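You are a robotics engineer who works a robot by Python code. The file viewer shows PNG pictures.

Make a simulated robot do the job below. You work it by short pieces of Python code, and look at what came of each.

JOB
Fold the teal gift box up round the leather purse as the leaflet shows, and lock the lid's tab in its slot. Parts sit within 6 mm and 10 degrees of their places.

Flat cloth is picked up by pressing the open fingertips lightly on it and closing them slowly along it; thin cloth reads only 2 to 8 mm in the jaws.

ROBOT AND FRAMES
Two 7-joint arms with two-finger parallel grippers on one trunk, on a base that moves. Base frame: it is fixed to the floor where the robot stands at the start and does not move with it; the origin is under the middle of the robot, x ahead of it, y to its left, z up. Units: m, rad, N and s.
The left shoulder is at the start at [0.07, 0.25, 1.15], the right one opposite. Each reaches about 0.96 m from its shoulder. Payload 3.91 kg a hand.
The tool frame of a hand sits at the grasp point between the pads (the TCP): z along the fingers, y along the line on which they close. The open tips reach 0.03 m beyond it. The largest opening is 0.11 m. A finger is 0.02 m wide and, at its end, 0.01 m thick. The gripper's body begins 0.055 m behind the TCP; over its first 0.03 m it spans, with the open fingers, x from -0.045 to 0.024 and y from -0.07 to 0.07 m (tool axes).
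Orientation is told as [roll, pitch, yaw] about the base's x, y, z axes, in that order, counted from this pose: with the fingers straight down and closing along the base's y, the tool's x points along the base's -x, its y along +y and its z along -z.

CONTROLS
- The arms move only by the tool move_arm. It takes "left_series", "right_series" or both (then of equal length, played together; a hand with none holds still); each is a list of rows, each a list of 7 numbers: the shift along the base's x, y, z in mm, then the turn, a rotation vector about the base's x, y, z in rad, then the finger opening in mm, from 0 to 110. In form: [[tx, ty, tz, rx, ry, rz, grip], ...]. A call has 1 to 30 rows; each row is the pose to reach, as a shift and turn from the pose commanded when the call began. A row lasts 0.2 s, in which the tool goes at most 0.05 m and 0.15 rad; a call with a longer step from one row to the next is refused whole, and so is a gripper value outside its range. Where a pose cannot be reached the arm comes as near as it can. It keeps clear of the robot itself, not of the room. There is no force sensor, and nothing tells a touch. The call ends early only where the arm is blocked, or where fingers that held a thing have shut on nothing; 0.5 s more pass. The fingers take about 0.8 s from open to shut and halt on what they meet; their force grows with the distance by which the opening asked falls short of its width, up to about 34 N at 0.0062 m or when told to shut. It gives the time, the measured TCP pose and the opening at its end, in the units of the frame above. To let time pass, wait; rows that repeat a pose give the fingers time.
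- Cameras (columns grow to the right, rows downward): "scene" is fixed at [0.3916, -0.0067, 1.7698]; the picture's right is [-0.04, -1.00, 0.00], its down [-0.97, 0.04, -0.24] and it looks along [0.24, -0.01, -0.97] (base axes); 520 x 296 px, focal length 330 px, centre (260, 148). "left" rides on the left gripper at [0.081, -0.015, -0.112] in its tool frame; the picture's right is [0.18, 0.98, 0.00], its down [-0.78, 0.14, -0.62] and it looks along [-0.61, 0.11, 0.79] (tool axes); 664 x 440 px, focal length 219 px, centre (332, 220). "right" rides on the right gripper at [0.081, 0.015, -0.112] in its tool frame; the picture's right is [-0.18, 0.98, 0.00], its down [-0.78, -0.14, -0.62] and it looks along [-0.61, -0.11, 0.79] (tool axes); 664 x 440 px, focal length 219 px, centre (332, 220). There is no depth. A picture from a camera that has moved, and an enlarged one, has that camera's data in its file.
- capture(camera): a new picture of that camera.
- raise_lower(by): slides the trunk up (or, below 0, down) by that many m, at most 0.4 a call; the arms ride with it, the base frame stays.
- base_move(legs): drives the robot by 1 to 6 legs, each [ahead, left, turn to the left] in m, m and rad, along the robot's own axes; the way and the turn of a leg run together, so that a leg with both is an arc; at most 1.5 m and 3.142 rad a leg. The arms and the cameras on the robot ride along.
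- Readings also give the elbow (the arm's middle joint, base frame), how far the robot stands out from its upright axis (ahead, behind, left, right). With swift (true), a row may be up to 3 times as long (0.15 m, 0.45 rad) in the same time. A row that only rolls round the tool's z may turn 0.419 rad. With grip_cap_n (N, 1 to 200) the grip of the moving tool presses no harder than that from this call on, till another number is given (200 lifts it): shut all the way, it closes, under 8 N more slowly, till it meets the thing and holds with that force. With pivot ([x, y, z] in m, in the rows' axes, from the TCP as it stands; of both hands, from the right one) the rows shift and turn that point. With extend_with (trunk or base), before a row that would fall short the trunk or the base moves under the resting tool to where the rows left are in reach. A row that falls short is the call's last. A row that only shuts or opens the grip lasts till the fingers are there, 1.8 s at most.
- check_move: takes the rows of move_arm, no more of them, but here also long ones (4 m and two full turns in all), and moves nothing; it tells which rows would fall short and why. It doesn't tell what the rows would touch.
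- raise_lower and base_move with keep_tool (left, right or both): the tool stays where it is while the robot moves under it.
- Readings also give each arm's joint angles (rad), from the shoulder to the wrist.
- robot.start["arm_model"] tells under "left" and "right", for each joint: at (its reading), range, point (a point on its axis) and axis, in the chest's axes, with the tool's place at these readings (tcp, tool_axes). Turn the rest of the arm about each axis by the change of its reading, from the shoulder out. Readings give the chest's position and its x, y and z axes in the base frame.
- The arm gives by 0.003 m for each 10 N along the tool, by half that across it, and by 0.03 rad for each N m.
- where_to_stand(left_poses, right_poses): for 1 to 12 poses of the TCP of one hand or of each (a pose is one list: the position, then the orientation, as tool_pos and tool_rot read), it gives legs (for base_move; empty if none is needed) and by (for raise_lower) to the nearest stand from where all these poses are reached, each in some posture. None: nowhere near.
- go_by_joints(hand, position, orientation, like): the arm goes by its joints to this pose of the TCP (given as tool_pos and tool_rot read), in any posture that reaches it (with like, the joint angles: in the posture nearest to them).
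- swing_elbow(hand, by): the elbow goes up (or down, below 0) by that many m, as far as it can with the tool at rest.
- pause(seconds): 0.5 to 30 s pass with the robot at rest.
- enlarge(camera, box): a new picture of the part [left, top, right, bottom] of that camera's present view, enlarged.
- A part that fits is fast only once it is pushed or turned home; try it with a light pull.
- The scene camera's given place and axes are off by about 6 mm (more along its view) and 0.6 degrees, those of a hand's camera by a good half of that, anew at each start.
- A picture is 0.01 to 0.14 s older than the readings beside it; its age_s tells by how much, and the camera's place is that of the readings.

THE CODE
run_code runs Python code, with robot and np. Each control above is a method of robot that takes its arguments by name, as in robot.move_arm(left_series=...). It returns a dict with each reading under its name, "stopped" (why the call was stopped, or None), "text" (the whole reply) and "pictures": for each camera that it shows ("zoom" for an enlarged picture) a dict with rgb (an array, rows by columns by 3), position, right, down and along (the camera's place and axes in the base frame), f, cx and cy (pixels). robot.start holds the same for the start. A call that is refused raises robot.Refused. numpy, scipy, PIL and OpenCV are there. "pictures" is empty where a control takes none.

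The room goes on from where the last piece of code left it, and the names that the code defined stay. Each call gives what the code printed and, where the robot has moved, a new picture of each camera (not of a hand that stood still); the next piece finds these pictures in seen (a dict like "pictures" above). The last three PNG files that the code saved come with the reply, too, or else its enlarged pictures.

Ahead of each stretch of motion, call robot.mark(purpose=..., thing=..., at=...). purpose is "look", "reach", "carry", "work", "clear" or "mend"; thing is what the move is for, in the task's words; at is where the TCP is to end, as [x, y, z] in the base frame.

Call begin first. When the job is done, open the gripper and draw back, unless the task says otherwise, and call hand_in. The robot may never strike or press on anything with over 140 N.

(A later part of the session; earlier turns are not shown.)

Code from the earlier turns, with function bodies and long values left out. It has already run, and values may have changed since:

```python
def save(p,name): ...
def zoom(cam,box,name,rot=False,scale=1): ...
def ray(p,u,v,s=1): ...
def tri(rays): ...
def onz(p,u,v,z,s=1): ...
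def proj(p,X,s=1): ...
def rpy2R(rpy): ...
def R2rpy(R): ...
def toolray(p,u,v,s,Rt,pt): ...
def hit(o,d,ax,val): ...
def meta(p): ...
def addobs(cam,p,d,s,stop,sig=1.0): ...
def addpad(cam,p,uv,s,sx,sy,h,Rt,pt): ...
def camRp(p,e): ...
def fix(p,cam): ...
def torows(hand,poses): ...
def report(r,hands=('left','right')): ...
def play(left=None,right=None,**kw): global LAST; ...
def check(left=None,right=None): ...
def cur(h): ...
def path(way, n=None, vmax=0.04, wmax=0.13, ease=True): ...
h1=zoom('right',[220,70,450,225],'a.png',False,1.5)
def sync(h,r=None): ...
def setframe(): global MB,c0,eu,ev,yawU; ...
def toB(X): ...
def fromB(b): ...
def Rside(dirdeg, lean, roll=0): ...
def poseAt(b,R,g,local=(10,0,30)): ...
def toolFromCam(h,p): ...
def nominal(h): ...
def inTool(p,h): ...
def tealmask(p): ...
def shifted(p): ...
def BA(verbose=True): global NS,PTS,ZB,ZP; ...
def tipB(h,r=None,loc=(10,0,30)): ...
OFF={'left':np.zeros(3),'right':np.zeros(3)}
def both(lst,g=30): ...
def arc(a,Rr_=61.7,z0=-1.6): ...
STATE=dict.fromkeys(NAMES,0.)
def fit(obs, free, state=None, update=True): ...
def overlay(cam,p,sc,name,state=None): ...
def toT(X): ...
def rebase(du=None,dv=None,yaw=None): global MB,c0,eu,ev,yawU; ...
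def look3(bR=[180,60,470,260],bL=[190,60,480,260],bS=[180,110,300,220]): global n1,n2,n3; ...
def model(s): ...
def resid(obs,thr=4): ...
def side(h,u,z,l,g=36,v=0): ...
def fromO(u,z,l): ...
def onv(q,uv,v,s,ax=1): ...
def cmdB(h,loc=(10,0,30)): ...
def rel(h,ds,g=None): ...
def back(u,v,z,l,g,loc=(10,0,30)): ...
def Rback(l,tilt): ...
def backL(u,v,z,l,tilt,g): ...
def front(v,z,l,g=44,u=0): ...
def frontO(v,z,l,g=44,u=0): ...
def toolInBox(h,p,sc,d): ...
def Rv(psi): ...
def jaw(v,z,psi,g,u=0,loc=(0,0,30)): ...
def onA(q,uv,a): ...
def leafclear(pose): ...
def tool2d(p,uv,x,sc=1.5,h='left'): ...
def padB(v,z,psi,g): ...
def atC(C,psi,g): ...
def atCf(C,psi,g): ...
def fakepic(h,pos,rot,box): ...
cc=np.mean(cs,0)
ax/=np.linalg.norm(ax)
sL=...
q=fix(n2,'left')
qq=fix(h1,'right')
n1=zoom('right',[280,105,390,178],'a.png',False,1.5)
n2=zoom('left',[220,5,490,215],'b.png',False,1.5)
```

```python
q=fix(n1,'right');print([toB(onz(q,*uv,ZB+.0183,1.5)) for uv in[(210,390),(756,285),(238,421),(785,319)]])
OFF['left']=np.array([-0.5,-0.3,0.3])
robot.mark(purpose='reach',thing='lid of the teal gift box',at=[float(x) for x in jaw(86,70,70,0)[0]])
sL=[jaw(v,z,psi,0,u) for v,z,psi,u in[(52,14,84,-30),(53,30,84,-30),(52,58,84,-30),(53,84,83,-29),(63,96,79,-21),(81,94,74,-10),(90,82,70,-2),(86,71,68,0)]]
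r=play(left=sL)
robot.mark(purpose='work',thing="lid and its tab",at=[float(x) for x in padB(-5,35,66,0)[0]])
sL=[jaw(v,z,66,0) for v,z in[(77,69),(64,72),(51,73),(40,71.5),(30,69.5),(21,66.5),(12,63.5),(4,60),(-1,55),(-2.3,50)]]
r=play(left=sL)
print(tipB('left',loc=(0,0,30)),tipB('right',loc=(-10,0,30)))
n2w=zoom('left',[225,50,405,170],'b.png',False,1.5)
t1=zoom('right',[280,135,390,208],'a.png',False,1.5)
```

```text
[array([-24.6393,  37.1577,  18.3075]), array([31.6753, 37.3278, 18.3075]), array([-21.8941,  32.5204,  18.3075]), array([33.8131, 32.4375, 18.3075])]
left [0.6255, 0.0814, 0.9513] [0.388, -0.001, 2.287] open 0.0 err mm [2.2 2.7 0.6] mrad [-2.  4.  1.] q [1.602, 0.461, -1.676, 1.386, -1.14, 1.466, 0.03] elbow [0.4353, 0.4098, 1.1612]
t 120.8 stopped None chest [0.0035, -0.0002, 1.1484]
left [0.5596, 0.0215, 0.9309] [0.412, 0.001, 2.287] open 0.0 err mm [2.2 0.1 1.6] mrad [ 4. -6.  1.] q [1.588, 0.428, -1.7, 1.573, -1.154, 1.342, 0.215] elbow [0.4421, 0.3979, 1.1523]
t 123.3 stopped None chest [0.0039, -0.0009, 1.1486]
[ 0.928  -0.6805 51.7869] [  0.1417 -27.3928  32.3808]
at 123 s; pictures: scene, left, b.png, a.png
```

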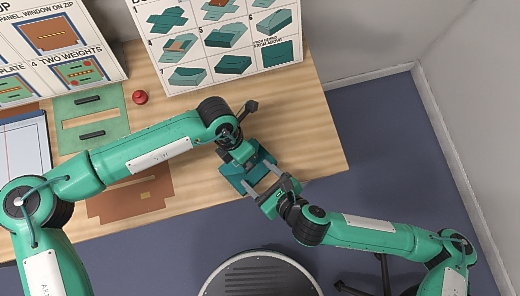

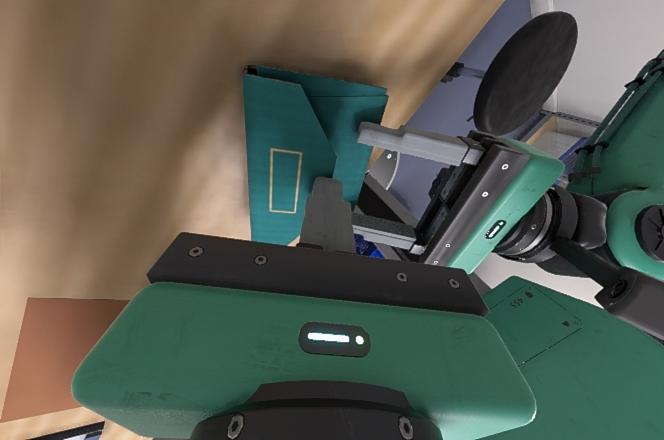

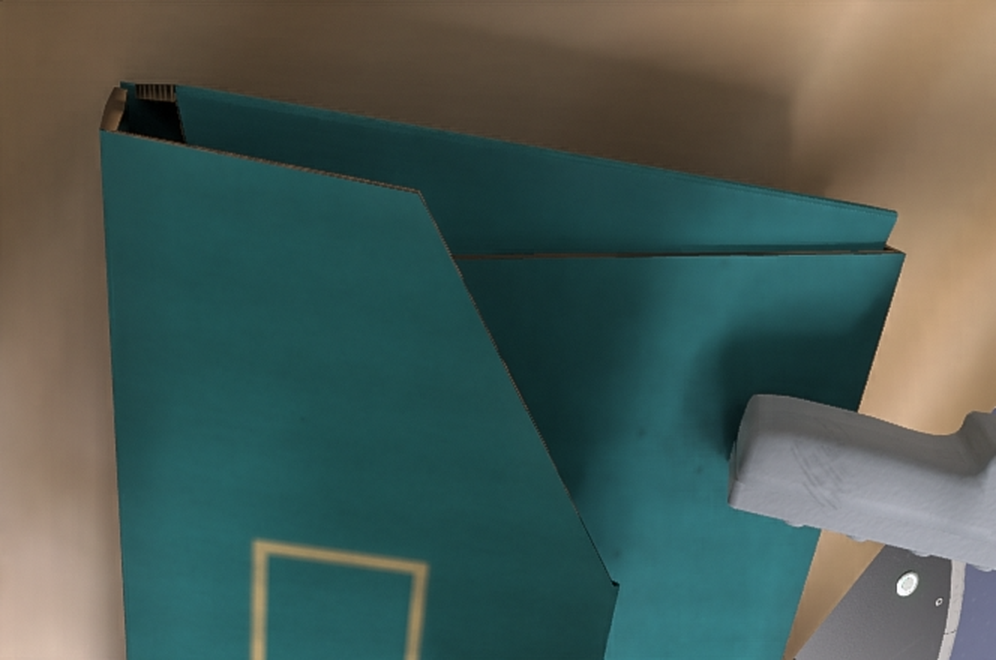

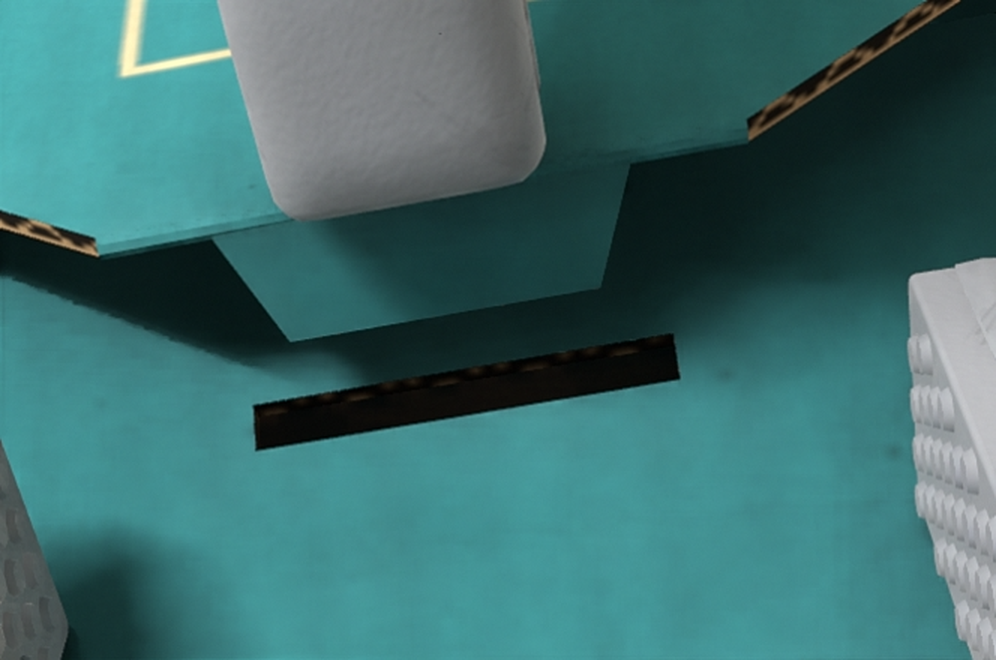

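```python
import inspect
print(tipB('left'), tipB('right'))
```

```text
[10.928  -0.6728 51.7969] [  0.2289 -17.5286  49.7788]
at 123 s; pictures: none, as the robot has not moved
```

```python
n1=zoom('right',[280,135,390,208],'a.png',False,1.5)
n2=zoom('left',[150,60,520,330],'b.png',False,1.5)
n3=zoom('right',[180,60,500,280],'c.png',False,1.5)
print(cmdB('left',(0,0,30)),tipB('left',loc=(0,0,30)))
```

```text
[-0.5 -2.6 50.3] [ 0.928  -0.6805 51.7869]
at 123 s; pictures: a.png, b.png, c.png
```

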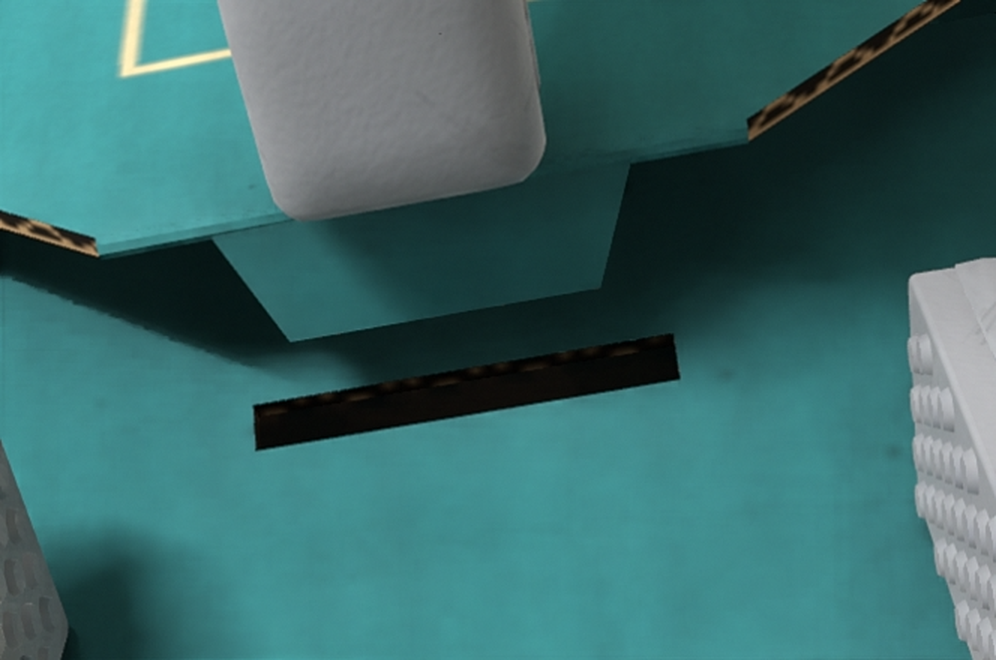

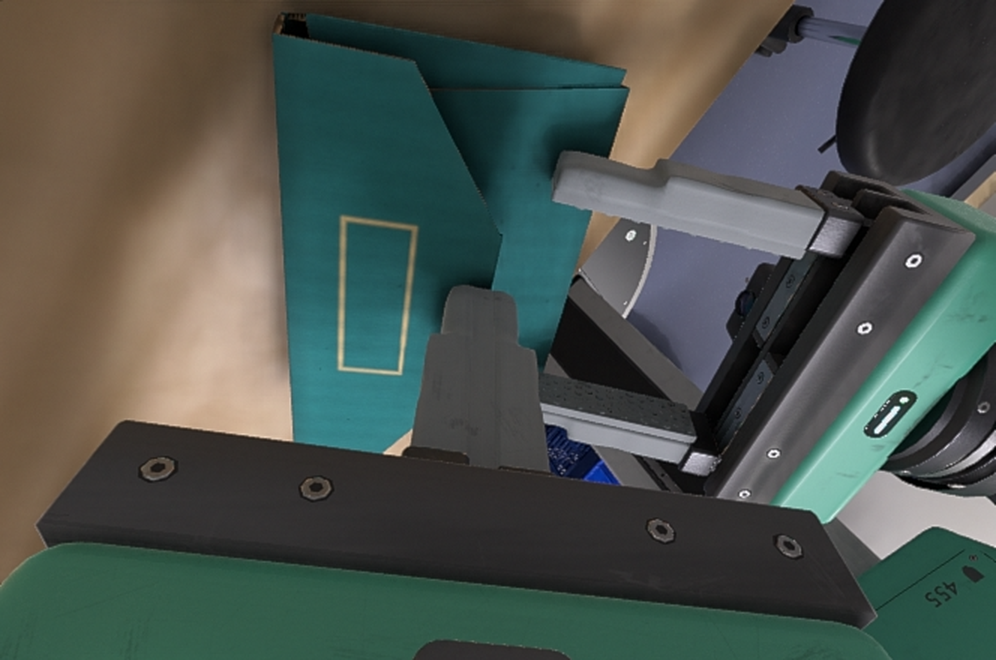

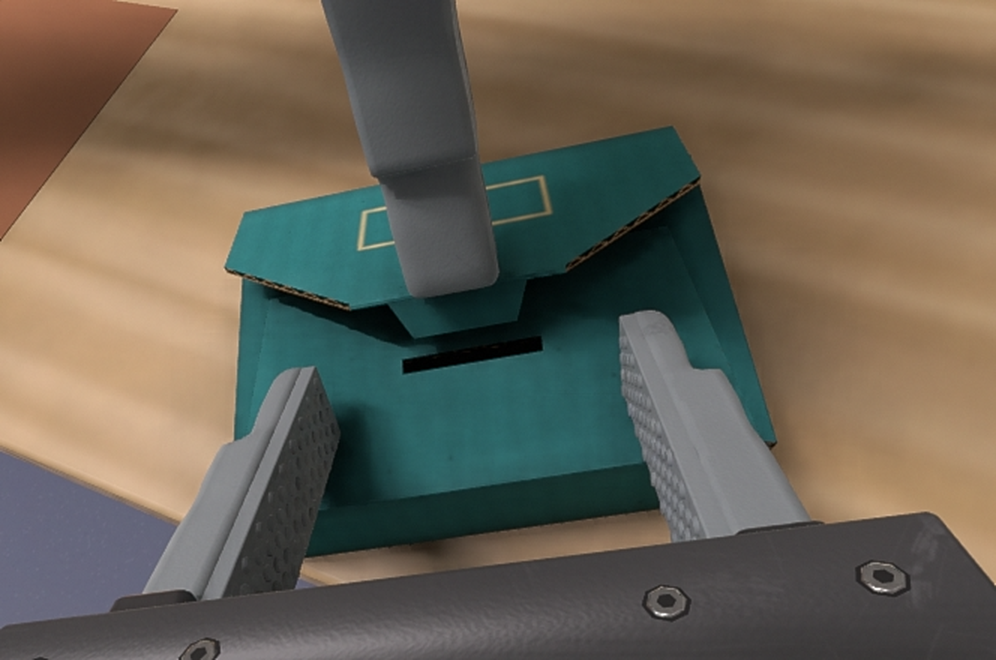

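```python
seq=rel('left',[(0,-0.8,-1.5),(0,-1.6,-3.5),(0,-2.2,-6)])
robot.mark(purpose='work',thing="lid's tab into its slot",at=[float(x) for x in seq[-1][0]])
r=play(left=seq)
n1=zoom('right',[280,135,390,208],'a.png',False,1.5)
n2=zoom('left',[150,60,520,330],'b.png',False,1.5)
print(cmdB('left',(0,0,30)),tipB('left',loc=(0,0,30)))
```

```text
left [0.5575, 0.0189, 0.924] [0.412, -0.001, 2.287] open 0.0 err mm [ 1.8 -1.1  0.7] mrad [ 5. -5.  1.] q [1.58, 0.424, -1.705, 1.574, -1.161, 1.332, 0.218] elbow [0.447, 0.3983, 1.15]
t 124.3 stopped None chest [0.0038, -0.0009, 1.1485]
[-0.5 -4.8 44.3] [ 1.458  -3.9711 44.8869]
at 124 s; pictures: scene, left, a.png, b.png
```

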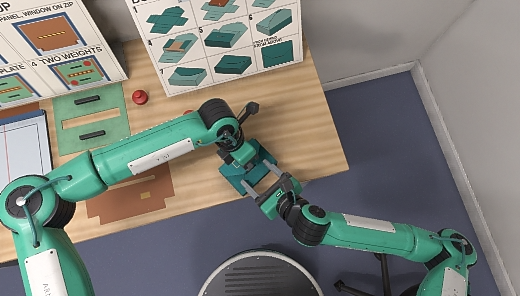

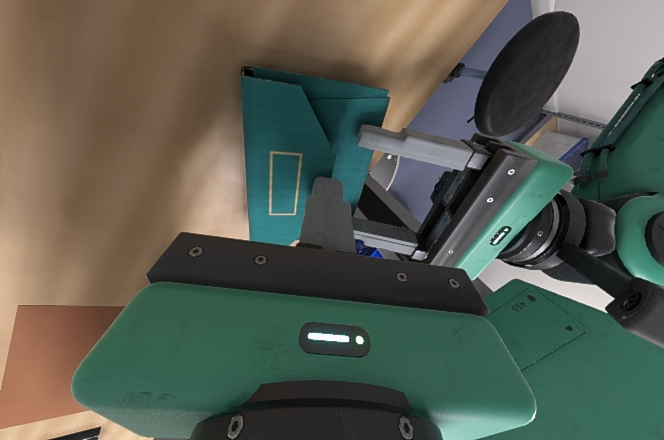

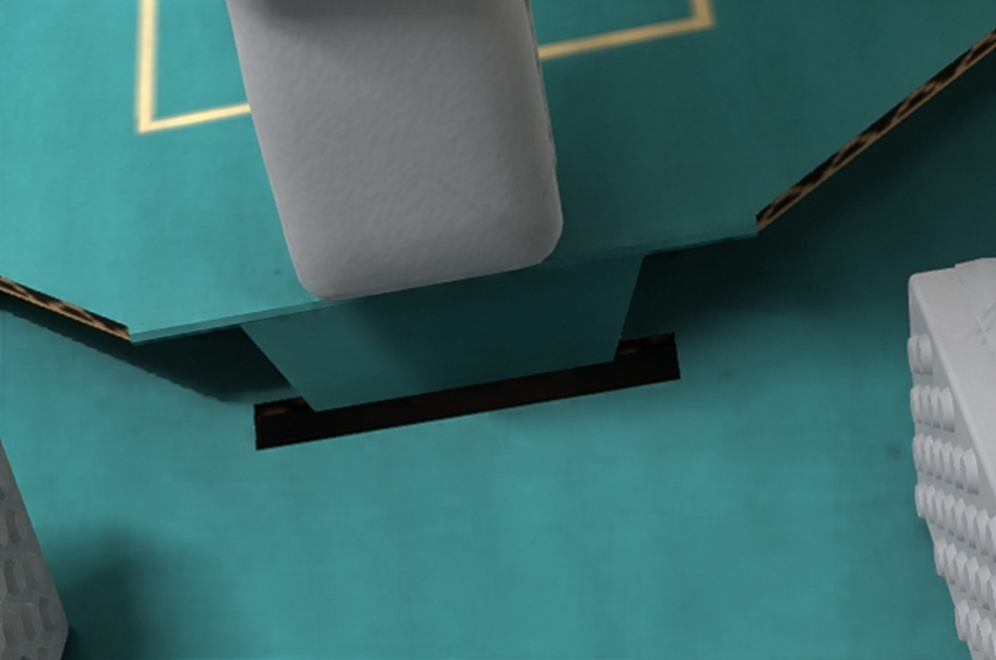

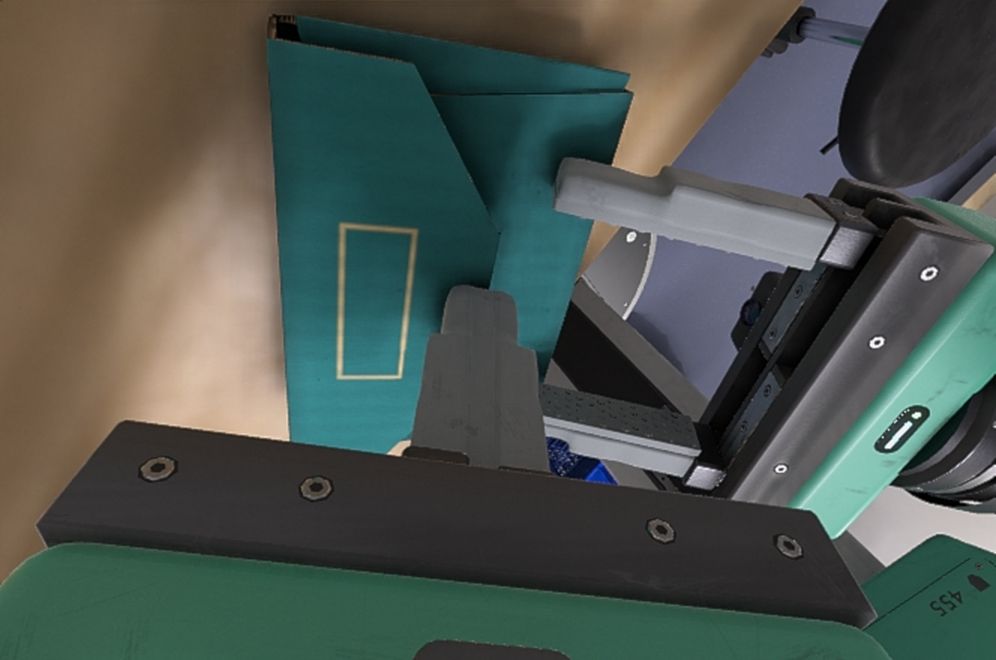

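```python
seq=rel('left',[(0,-0.1,-1.5),(0,-0.4,-3.0),(0,-0.9,-4.8)])
robot.mark(purpose='work',thing="lid's tab into its slot",at=[float(x) for x in seq[-1][0]])
r=play(left=seq)
n1=zoom('right',[280,135,390,208],'a.png',False,1.5)
n2=zoom('left',[150,60,520,330],'b.png',False,1.5)
n3=zoom('right',[180,60,500,280],'c.png',False,1.5)
print(cmdB('left',(0,0,30)),tipB('left',loc=(0,0,30)))
```

```text
left [0.5566, 0.0199, 0.9193] [0.414, 0.001, 2.287] open 0.0 err mm [1.6 0.5 0.8] mrad [ 2. -4.  1.] q [1.573, 0.424, -1.709, 1.578, -1.168, 1.323, 0.22] elbow [0.4443, 0.3964, 1.1465]
t 125.2 stopped None chest [0.0039, -0.001, 1.1485]
[-0.5 -5.7 39.5] [ 0.1678 -4.0494 40.211 ]
at 125 s; pictures: scene, left, a.png, b.png, c.png
```

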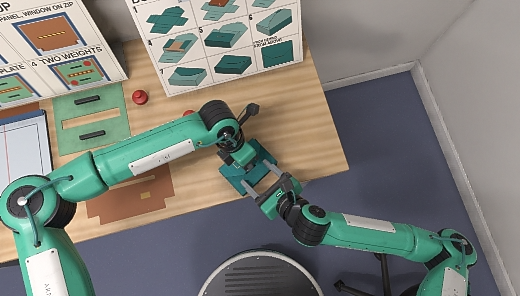

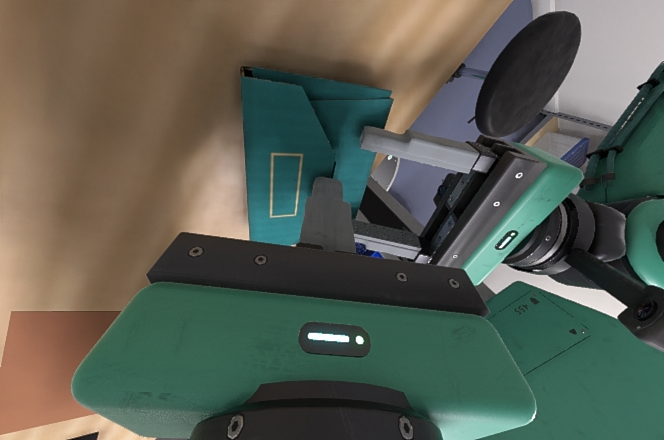

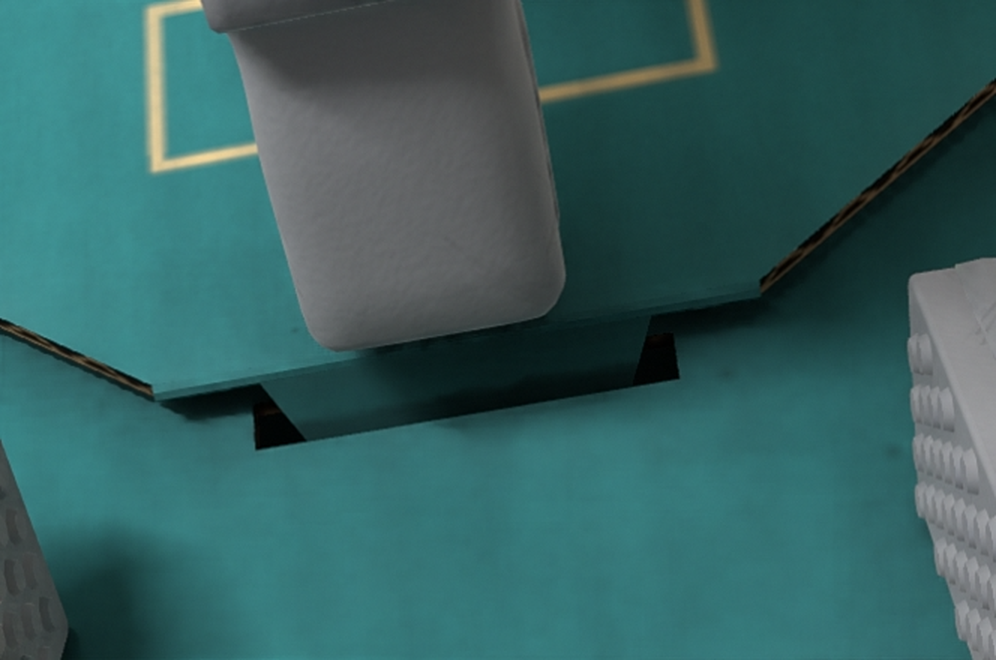

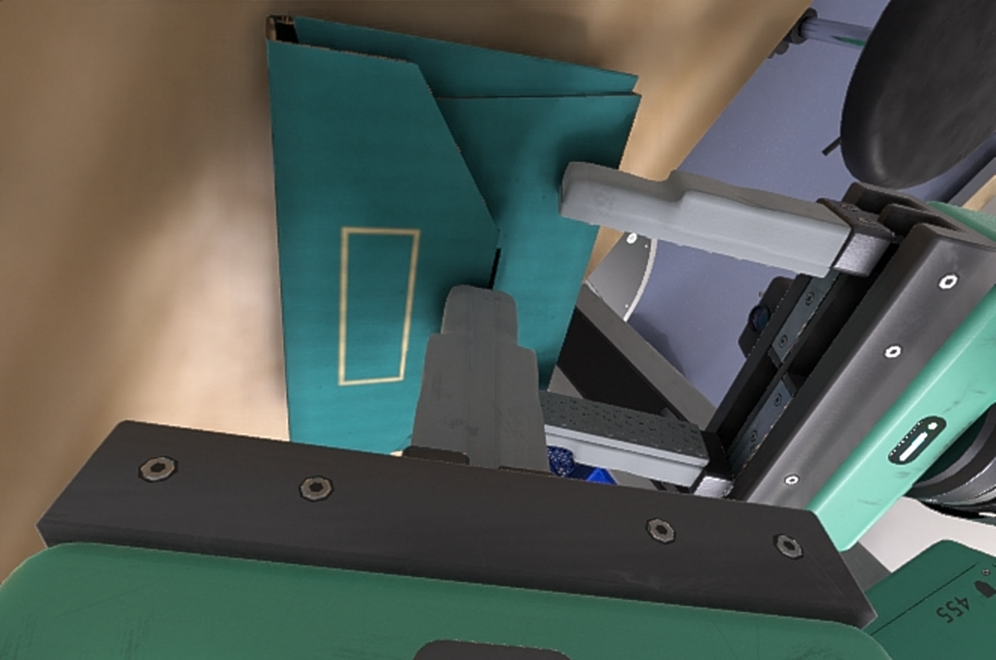

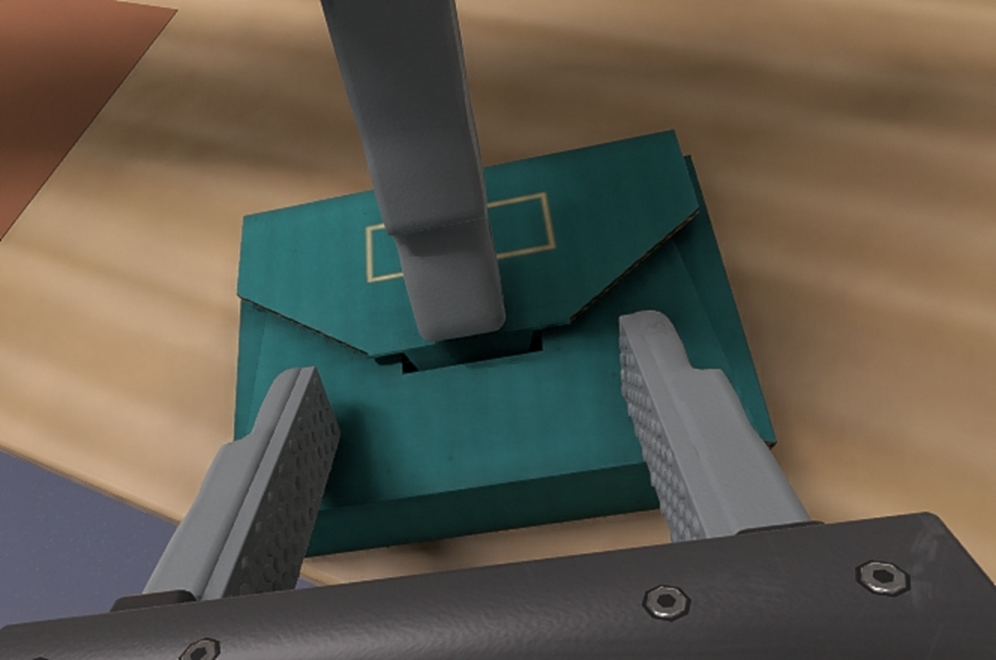

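```python
seq=rel('left',[(0,-0.8,-1.3),(0,-1.6,-2.8),(0,-2.2,-4.3),(0,-2.4,-5.8)])
robot.mark(purpose='work',thing="lid's tab, pressed home in its slot",at=[float(x) for x in seq[-1][0]])
r=play(left=seq)
n1=zoom('right',[280,135,390,208],'a.png',False,1.5)
n2=zoom('left',[150,60,520,330],'b.png',False,1.5)
n3=zoom('right',[180,60,500,280],'c.png',False,1.5)
print(cmdB('left',(0,0,30)),tipB('left',loc=(0,0,30)))
```

```text
left [0.5543, 0.0179, 0.916] [0.412, -0.001, 2.287] open 0.0 err mm [1.1 0.1 3.3] mrad [ 5. -5.  1.] q [1.567, 0.421, -1.71, 1.576, -1.171, 1.321, 0.22] elbow [0.446, 0.3945, 1.1451]
t 126.2 stopped None chest [0.0029, -0.0015, 1.1489]
[-0.5 -8.1 33.7] [ 0.1138 -7.0424 36.8869]
at 126 s; pictures: scene, a.png, b.png, c.png
```

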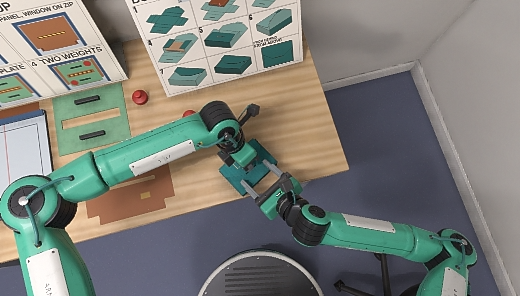

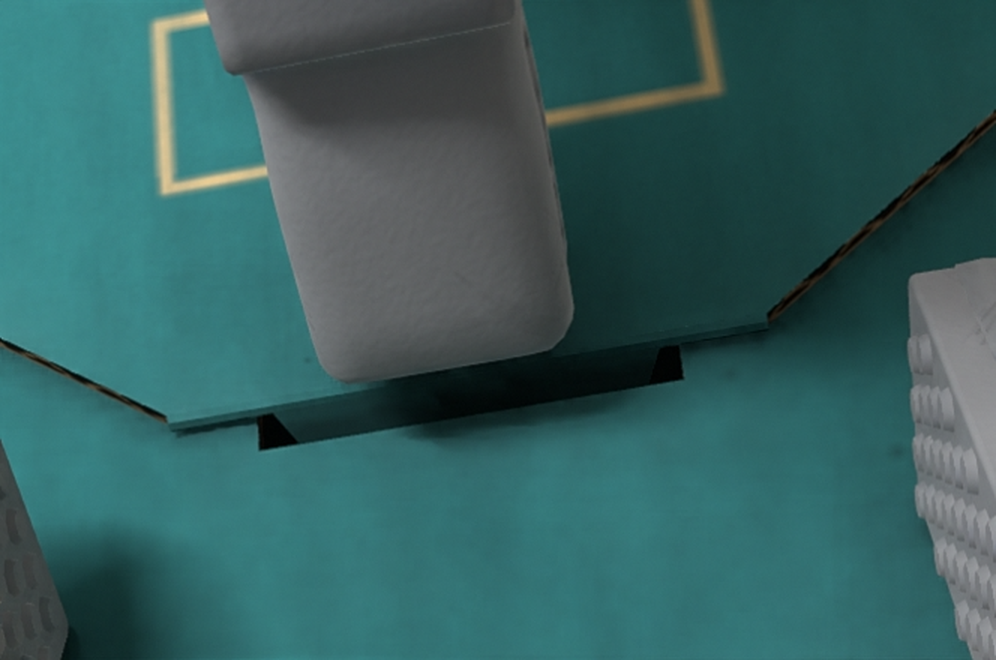

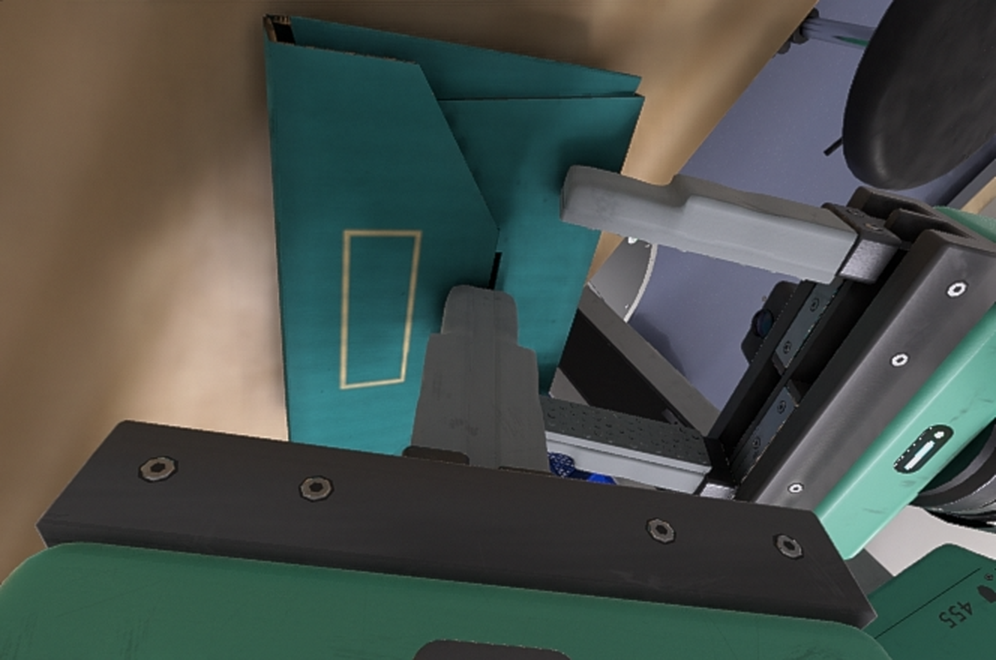

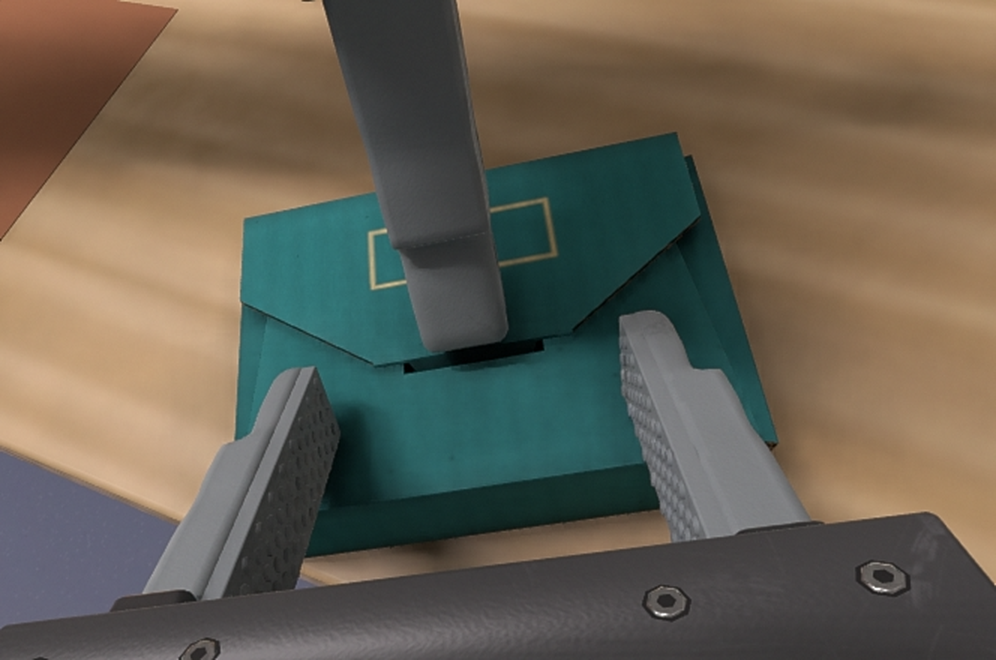

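```python
print(STATE)
n1=zoom('right',[240,90,440,250],'a.png',False,1.5)
n2=zoom('left',[230,55,410,235],'b.png',False,1.5)
n3=zoom('scene',[205,125,290,210],'c.png',False,2)
```

```text
{'du': 0.0, 'dv': 0.0, 'yaw': 0.0, 'R1': 83.46243614845524, 'R2': 95.61958895185211, 'L1': 86.85587851669948, 'L2': 93.403009306724, 'F1': 91.35800960218634, 'F2': 88.41555719330496, 'B1': 86.29566178411304, 'B2': 79.74486092221443, 'B3': 81.19907871507912, 'dz': 0.0, 'rx': 0.0, 'ry': 0.0, 'pu': -3.3025225633125754, 'pv': 5.33699618261369, 'py': 0.01466095351929101}
at 126 s; pictures: a.png, b.png, c.png
```

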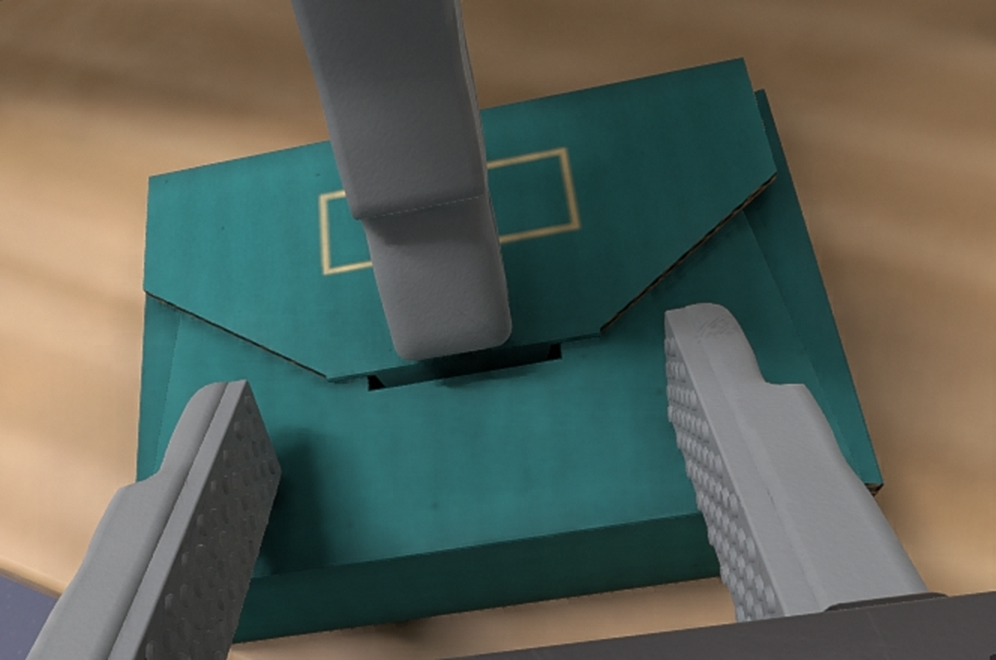

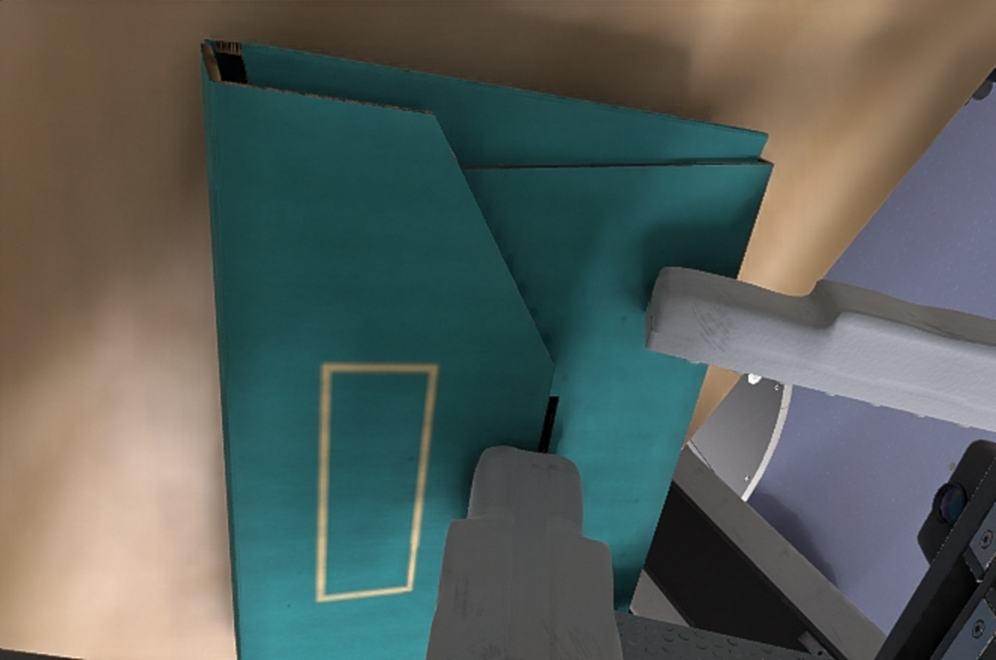

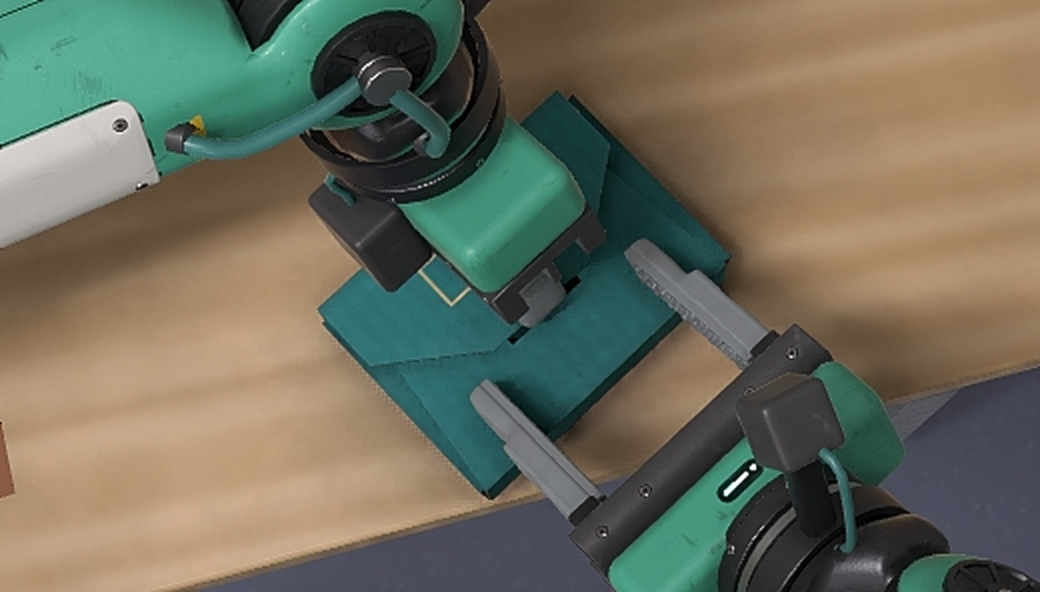

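```python
seq=rel('left',[(0,0,3),(0,0,6.3),(0,0,6.3)])
robot.mark(purpose='work',thing="lid's tab: check that the lock holds",at=[float(x) for x in seq[-1][0]])
r=play(left=seq[:2])
n1=zoom('right',[280,135,390,208],'a.png',False,1.5)
n2=zoom('left',[230,55,410,235],'b.png',False,1.5)
n3=zoom('right',[240,90,440,250],'c.png',False,1.5)
print(cmdB('left',(0,0,30)),tipB('left',loc=(0,0,30)))
```

```text
left [0.5546, 0.0173, 0.9186] [0.412, -0.001, 2.287] open 0.0 err mm [ 1.4 -0.5 -0.4] mrad [ 5. -5.  1.] q [1.571, 0.422, -1.709, 1.58, -1.169, 1.323, 0.223] elbow [0.4408, 0.3971, 1.1459]
t 127.0 stopped None chest [0.0042, -0.0011, 1.1479]
[-0.5 -8.1 40. ] [ 0.7635 -7.2096 39.4869]
at 127 s; pictures: scene, a.png, b.png, c.png
```

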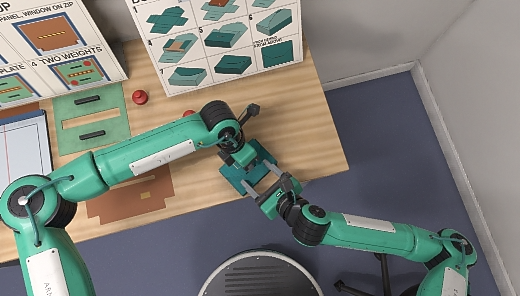

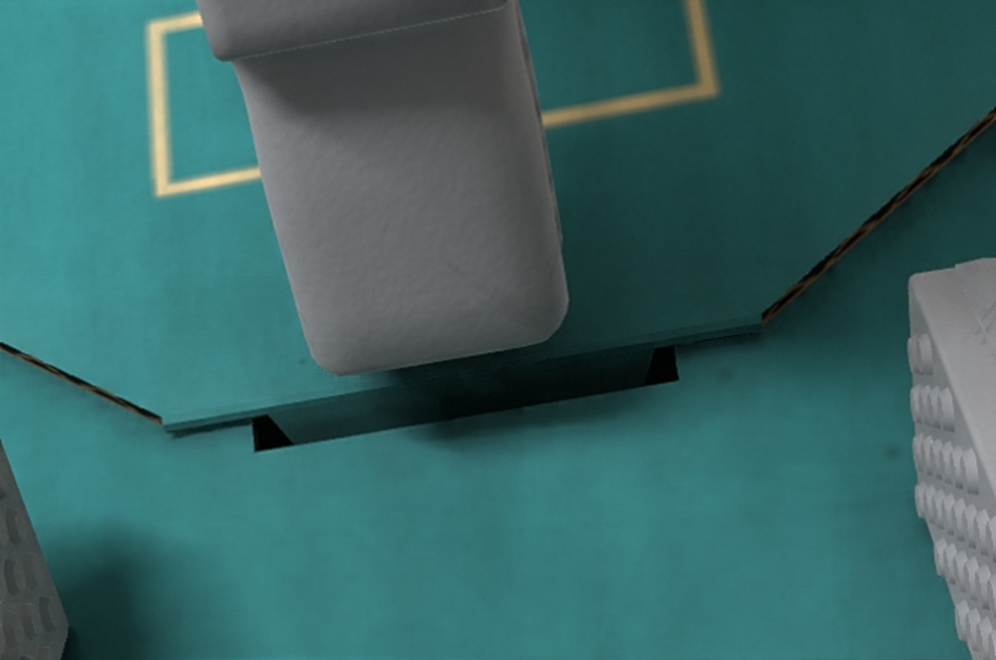

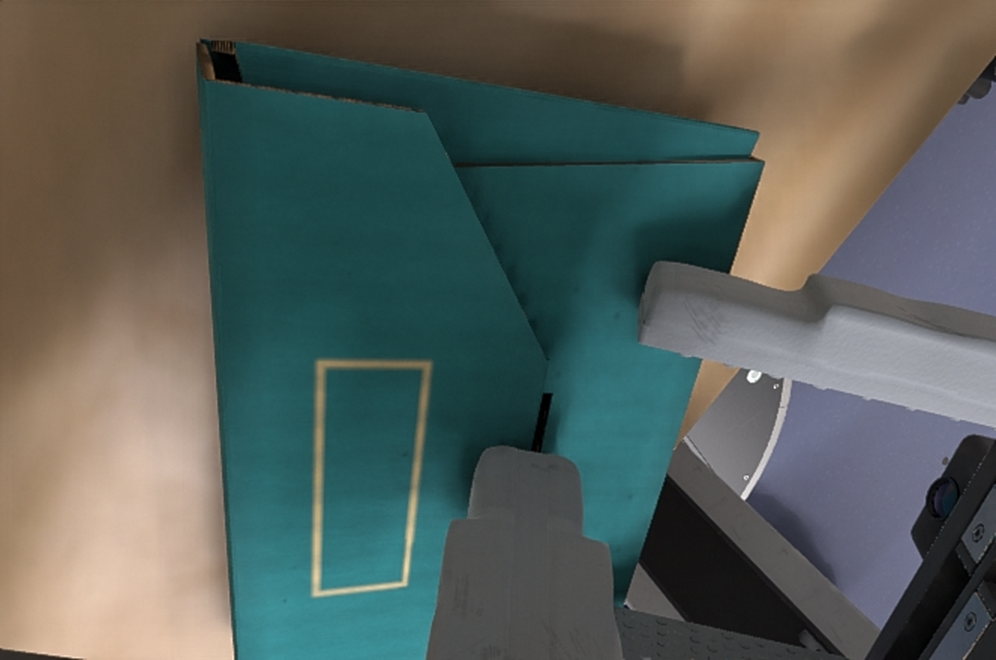

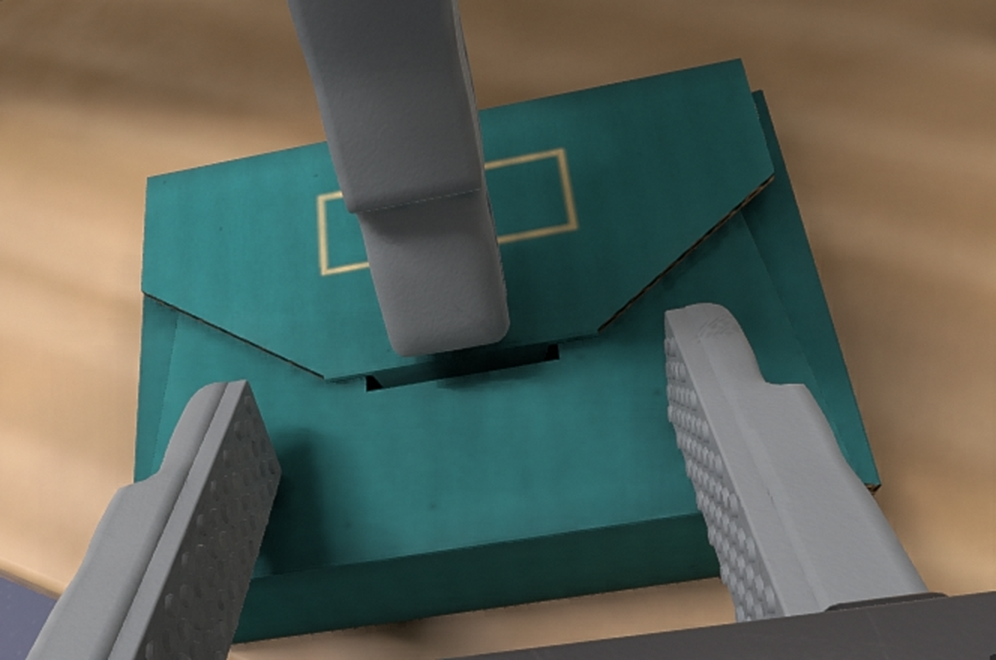

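```python
sl=rel('left',[(0,0,1),(0,0,2.5),(0,0,4)])
sr=rel('right',[(0,0,2.5),(0,0,5.5),(0,0,9)])
robot.mark(purpose='clear',thing="gift box",at=[float(x) for x in sr[-1][0]])
r=play(left=sl,right=sr)
n1=zoom('right',[270,135,400,222],'a.png',False,1.5)
n2=zoom('left',[230,55,410,235],'b.png',False,1.5)
n3=zoom('right',[240,100,440,260],'c.png',False,1.5)
print(cmdB('left',(0,0,30)),tipB('left',loc=(0,0,30)),tipB('right'))
```

```text
left [0.5544, 0.0181, 0.923] [0.412, -0.001, 2.287] open 0.0 err mm [ 1.2  0.3 -0. ] mrad [ 5. -5.  1.] q [1.578, 0.424, -1.703, 1.585, -1.166, 1.328, 0.229] elbow [0.4456, 0.398, 1.1483]
right [0.5149, -0.0174, 0.9124] [0.003, 1.043, -2.434] open 0.0694 err mm [-1.5  0.4 -1.2] mrad [-4.  2. -3.] q [0.761, 0.634, -1.138, 2.253, -2.826, 1.052, 0.768] elbow [0.3069, -0.4723, 0.9131]
t 127.9 stopped None chest [0.0035, 0.0012, 1.1475]
[-0.5 -8.1 44. ] [ 0.0284 -6.8358 43.8869] [  1.2652 -16.9713  54.3069]
at 128 s; pictures: scene, right, left, a.png, b.png, c.png
```

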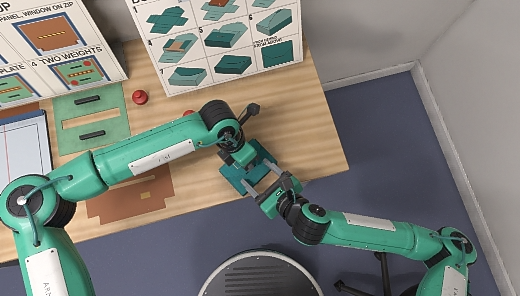

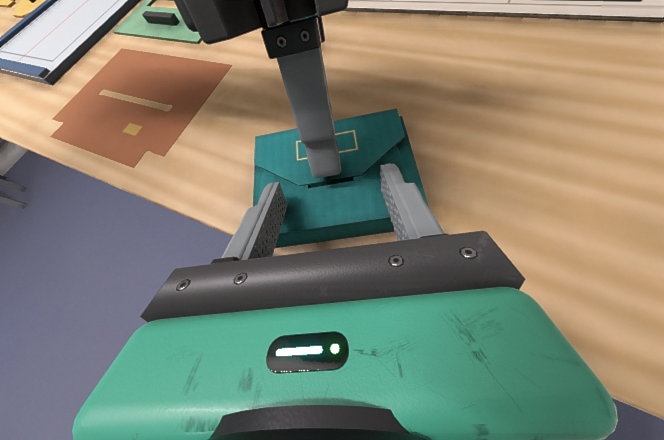

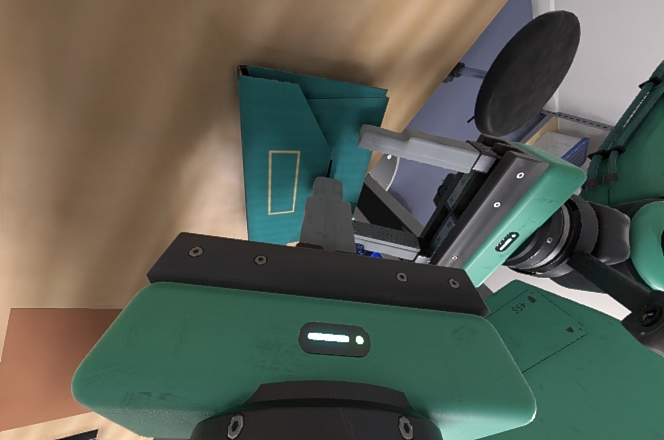

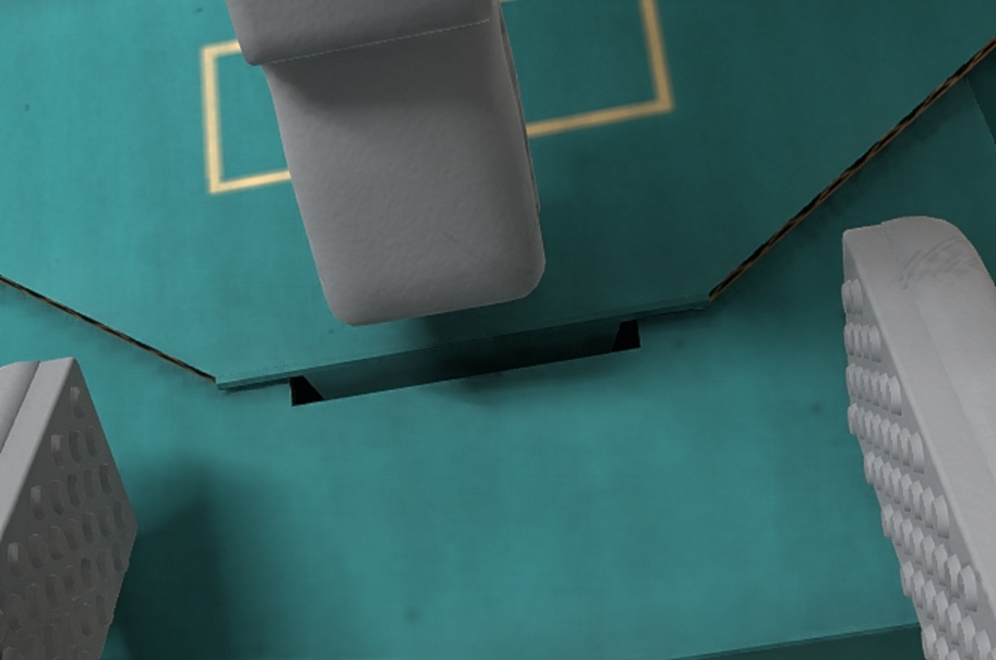

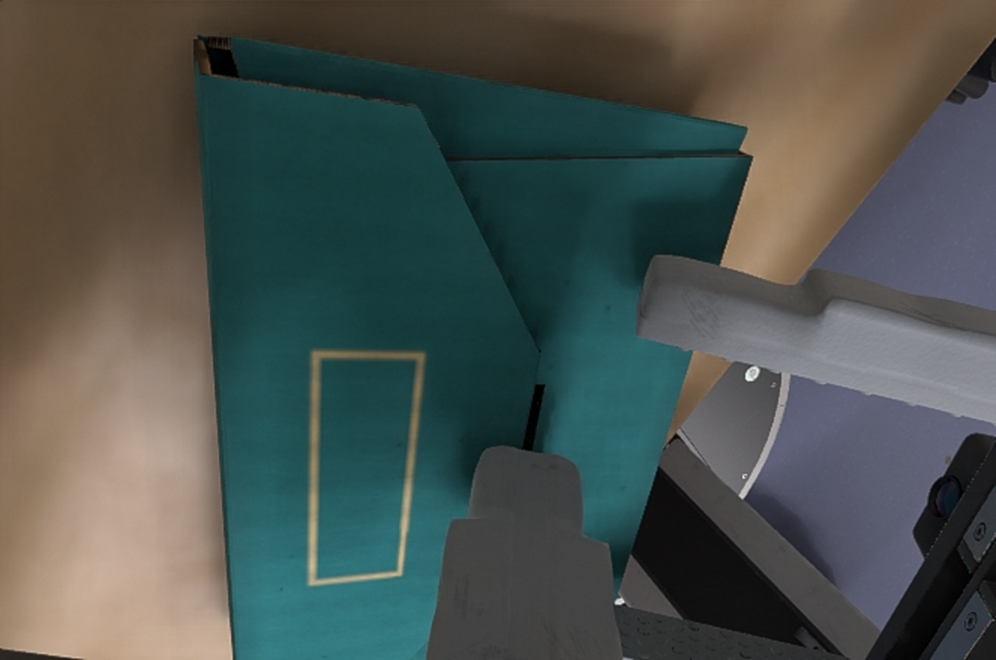

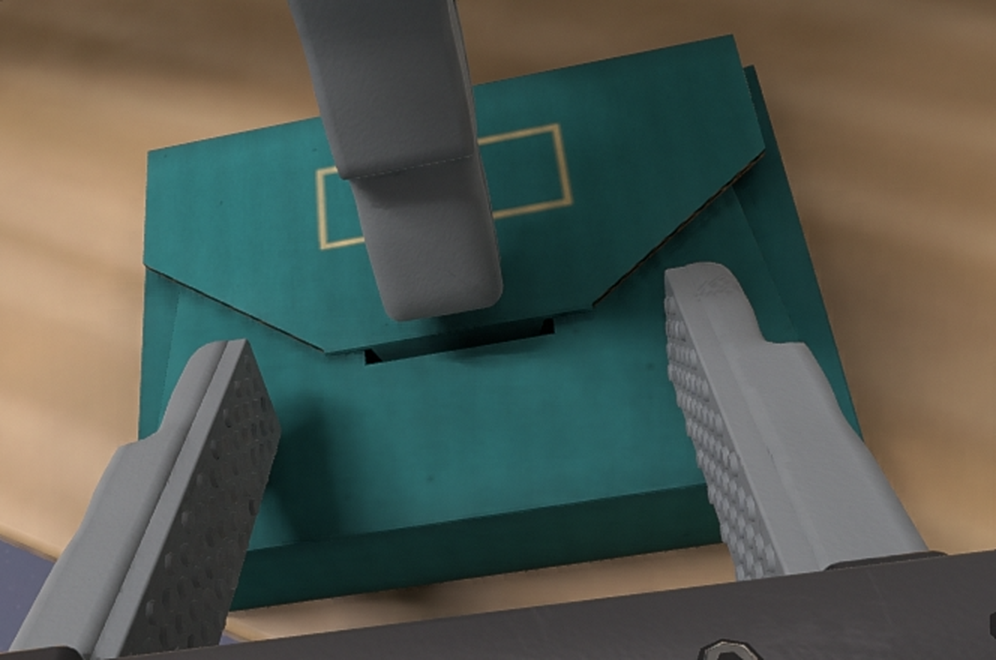

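```python
s=dict(STATE);s.update(B1=89,B2=91,B3=85)
M=model(s)
for k,v in M.items(): print(k,np.round(v,1))
```

```text
R0b [64.3 45.3  0. ]
R0f [ 64.3 -45.3   0. ]
R1b [67.6 45.3 29.2]
R1f [ 67.6 -45.3  29.2]
R2b [33.7 37.3 29.8]
R2f [ 33.7 -37.3  29.8]
L0b [-64.3  45.3   0. ]
L0f [-64.3 -45.3   0. ]
L1b [-65.9  45.3  29.4]
L1f [-65.9 -45.3  29.4]
L2b [-31.9  37.3  29.2]
L2f [-31.9 -37.3  29.2]
F0l [-63.6 -47.3   0. ]
F0r [ 63.6 -47.3   0. ]
F1l [-63.6 -46.6  31.2]
F1r [ 63.6 -46.6  31.2]
F2l [-55.8  19.7  31.5]
F2r [55.8 19.7 31.5]
Fsal [-18.2 -12.7  31.3]
Fsar [ 18.2 -12.7  31.3]
Fsbl [-18.2  -8.2  31.3]
Fsbr [18.2 -8.2 31.3]
B0l [-63.6  47.3   0. ]
B0r [63.6 47.3  0. ]
B1l [-63.6  47.9  33.2]
B1r [63.6 47.9 33.2]
Bsl [-63.6  17.1  33.2]
Bsr [63.6 17.1 33.2]
B2l [-25.5 -11.5  33.2]
B2r [ 25.5 -11.5  33.2]
Btl [-16.5 -11.5  33.2]
Btr [ 16.5 -11.5  33.2]
B3l [-12.9 -12.4  22.9]
B3r [ 12.9 -12.4  22.9]
pRf [ 47.2 -27.   18.3]
pRb [47.2 37.6 18.3]
pLf [-53.8 -27.   18.3]
pLb [-53.8  37.6  18.3]
at 128 s; pictures: none, as the robot has not moved
```

```python
STATE.update(B1=88,B2=91,B3=85)
obs=[('right',n3,1.5,dict(B1l=(149,152),B1r=(733,36),Bsl=(143,265),Bsr=(765,150),B2l=(324,352),B2r=(594,307),R1b=(754,66),Fsal=(366,364),Fsar=(554,332))),
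     ('left',n2,1.5,dict(R1b=(232,38),R1f=(747,127),F1r=(750,155),B1r=(205,75),Bsr=(418,105),B2r=(540,351),Fsar=(545,384)))]
s=fit(obs,['du','dv','dz','yaw','R1','F1','F2','B1','B2'],update=False)
overlay('right',n3,1.5,'a.png',s);overlay('left',n2,1.5,'b.png',s)
n4=zoom('scene',[205,125,290,210],'c.png',False,2)
```

```text
{'du': (1.5, 0.9), 'dv': (-1.1, 1.0), 'dz': (0.0, 1.3), 'yaw': (-0.0, 0.2), 'R1': (83.2, 0.5), 'F1': (92.0, 0.7), 'F2': (86.4, 1.1), 'B1': (85.3, 0.6), 'B2': (93.9, 0.7)} rms 0.7 max 2.6
at 128 s; pictures: a.png, b.png, c.png
```

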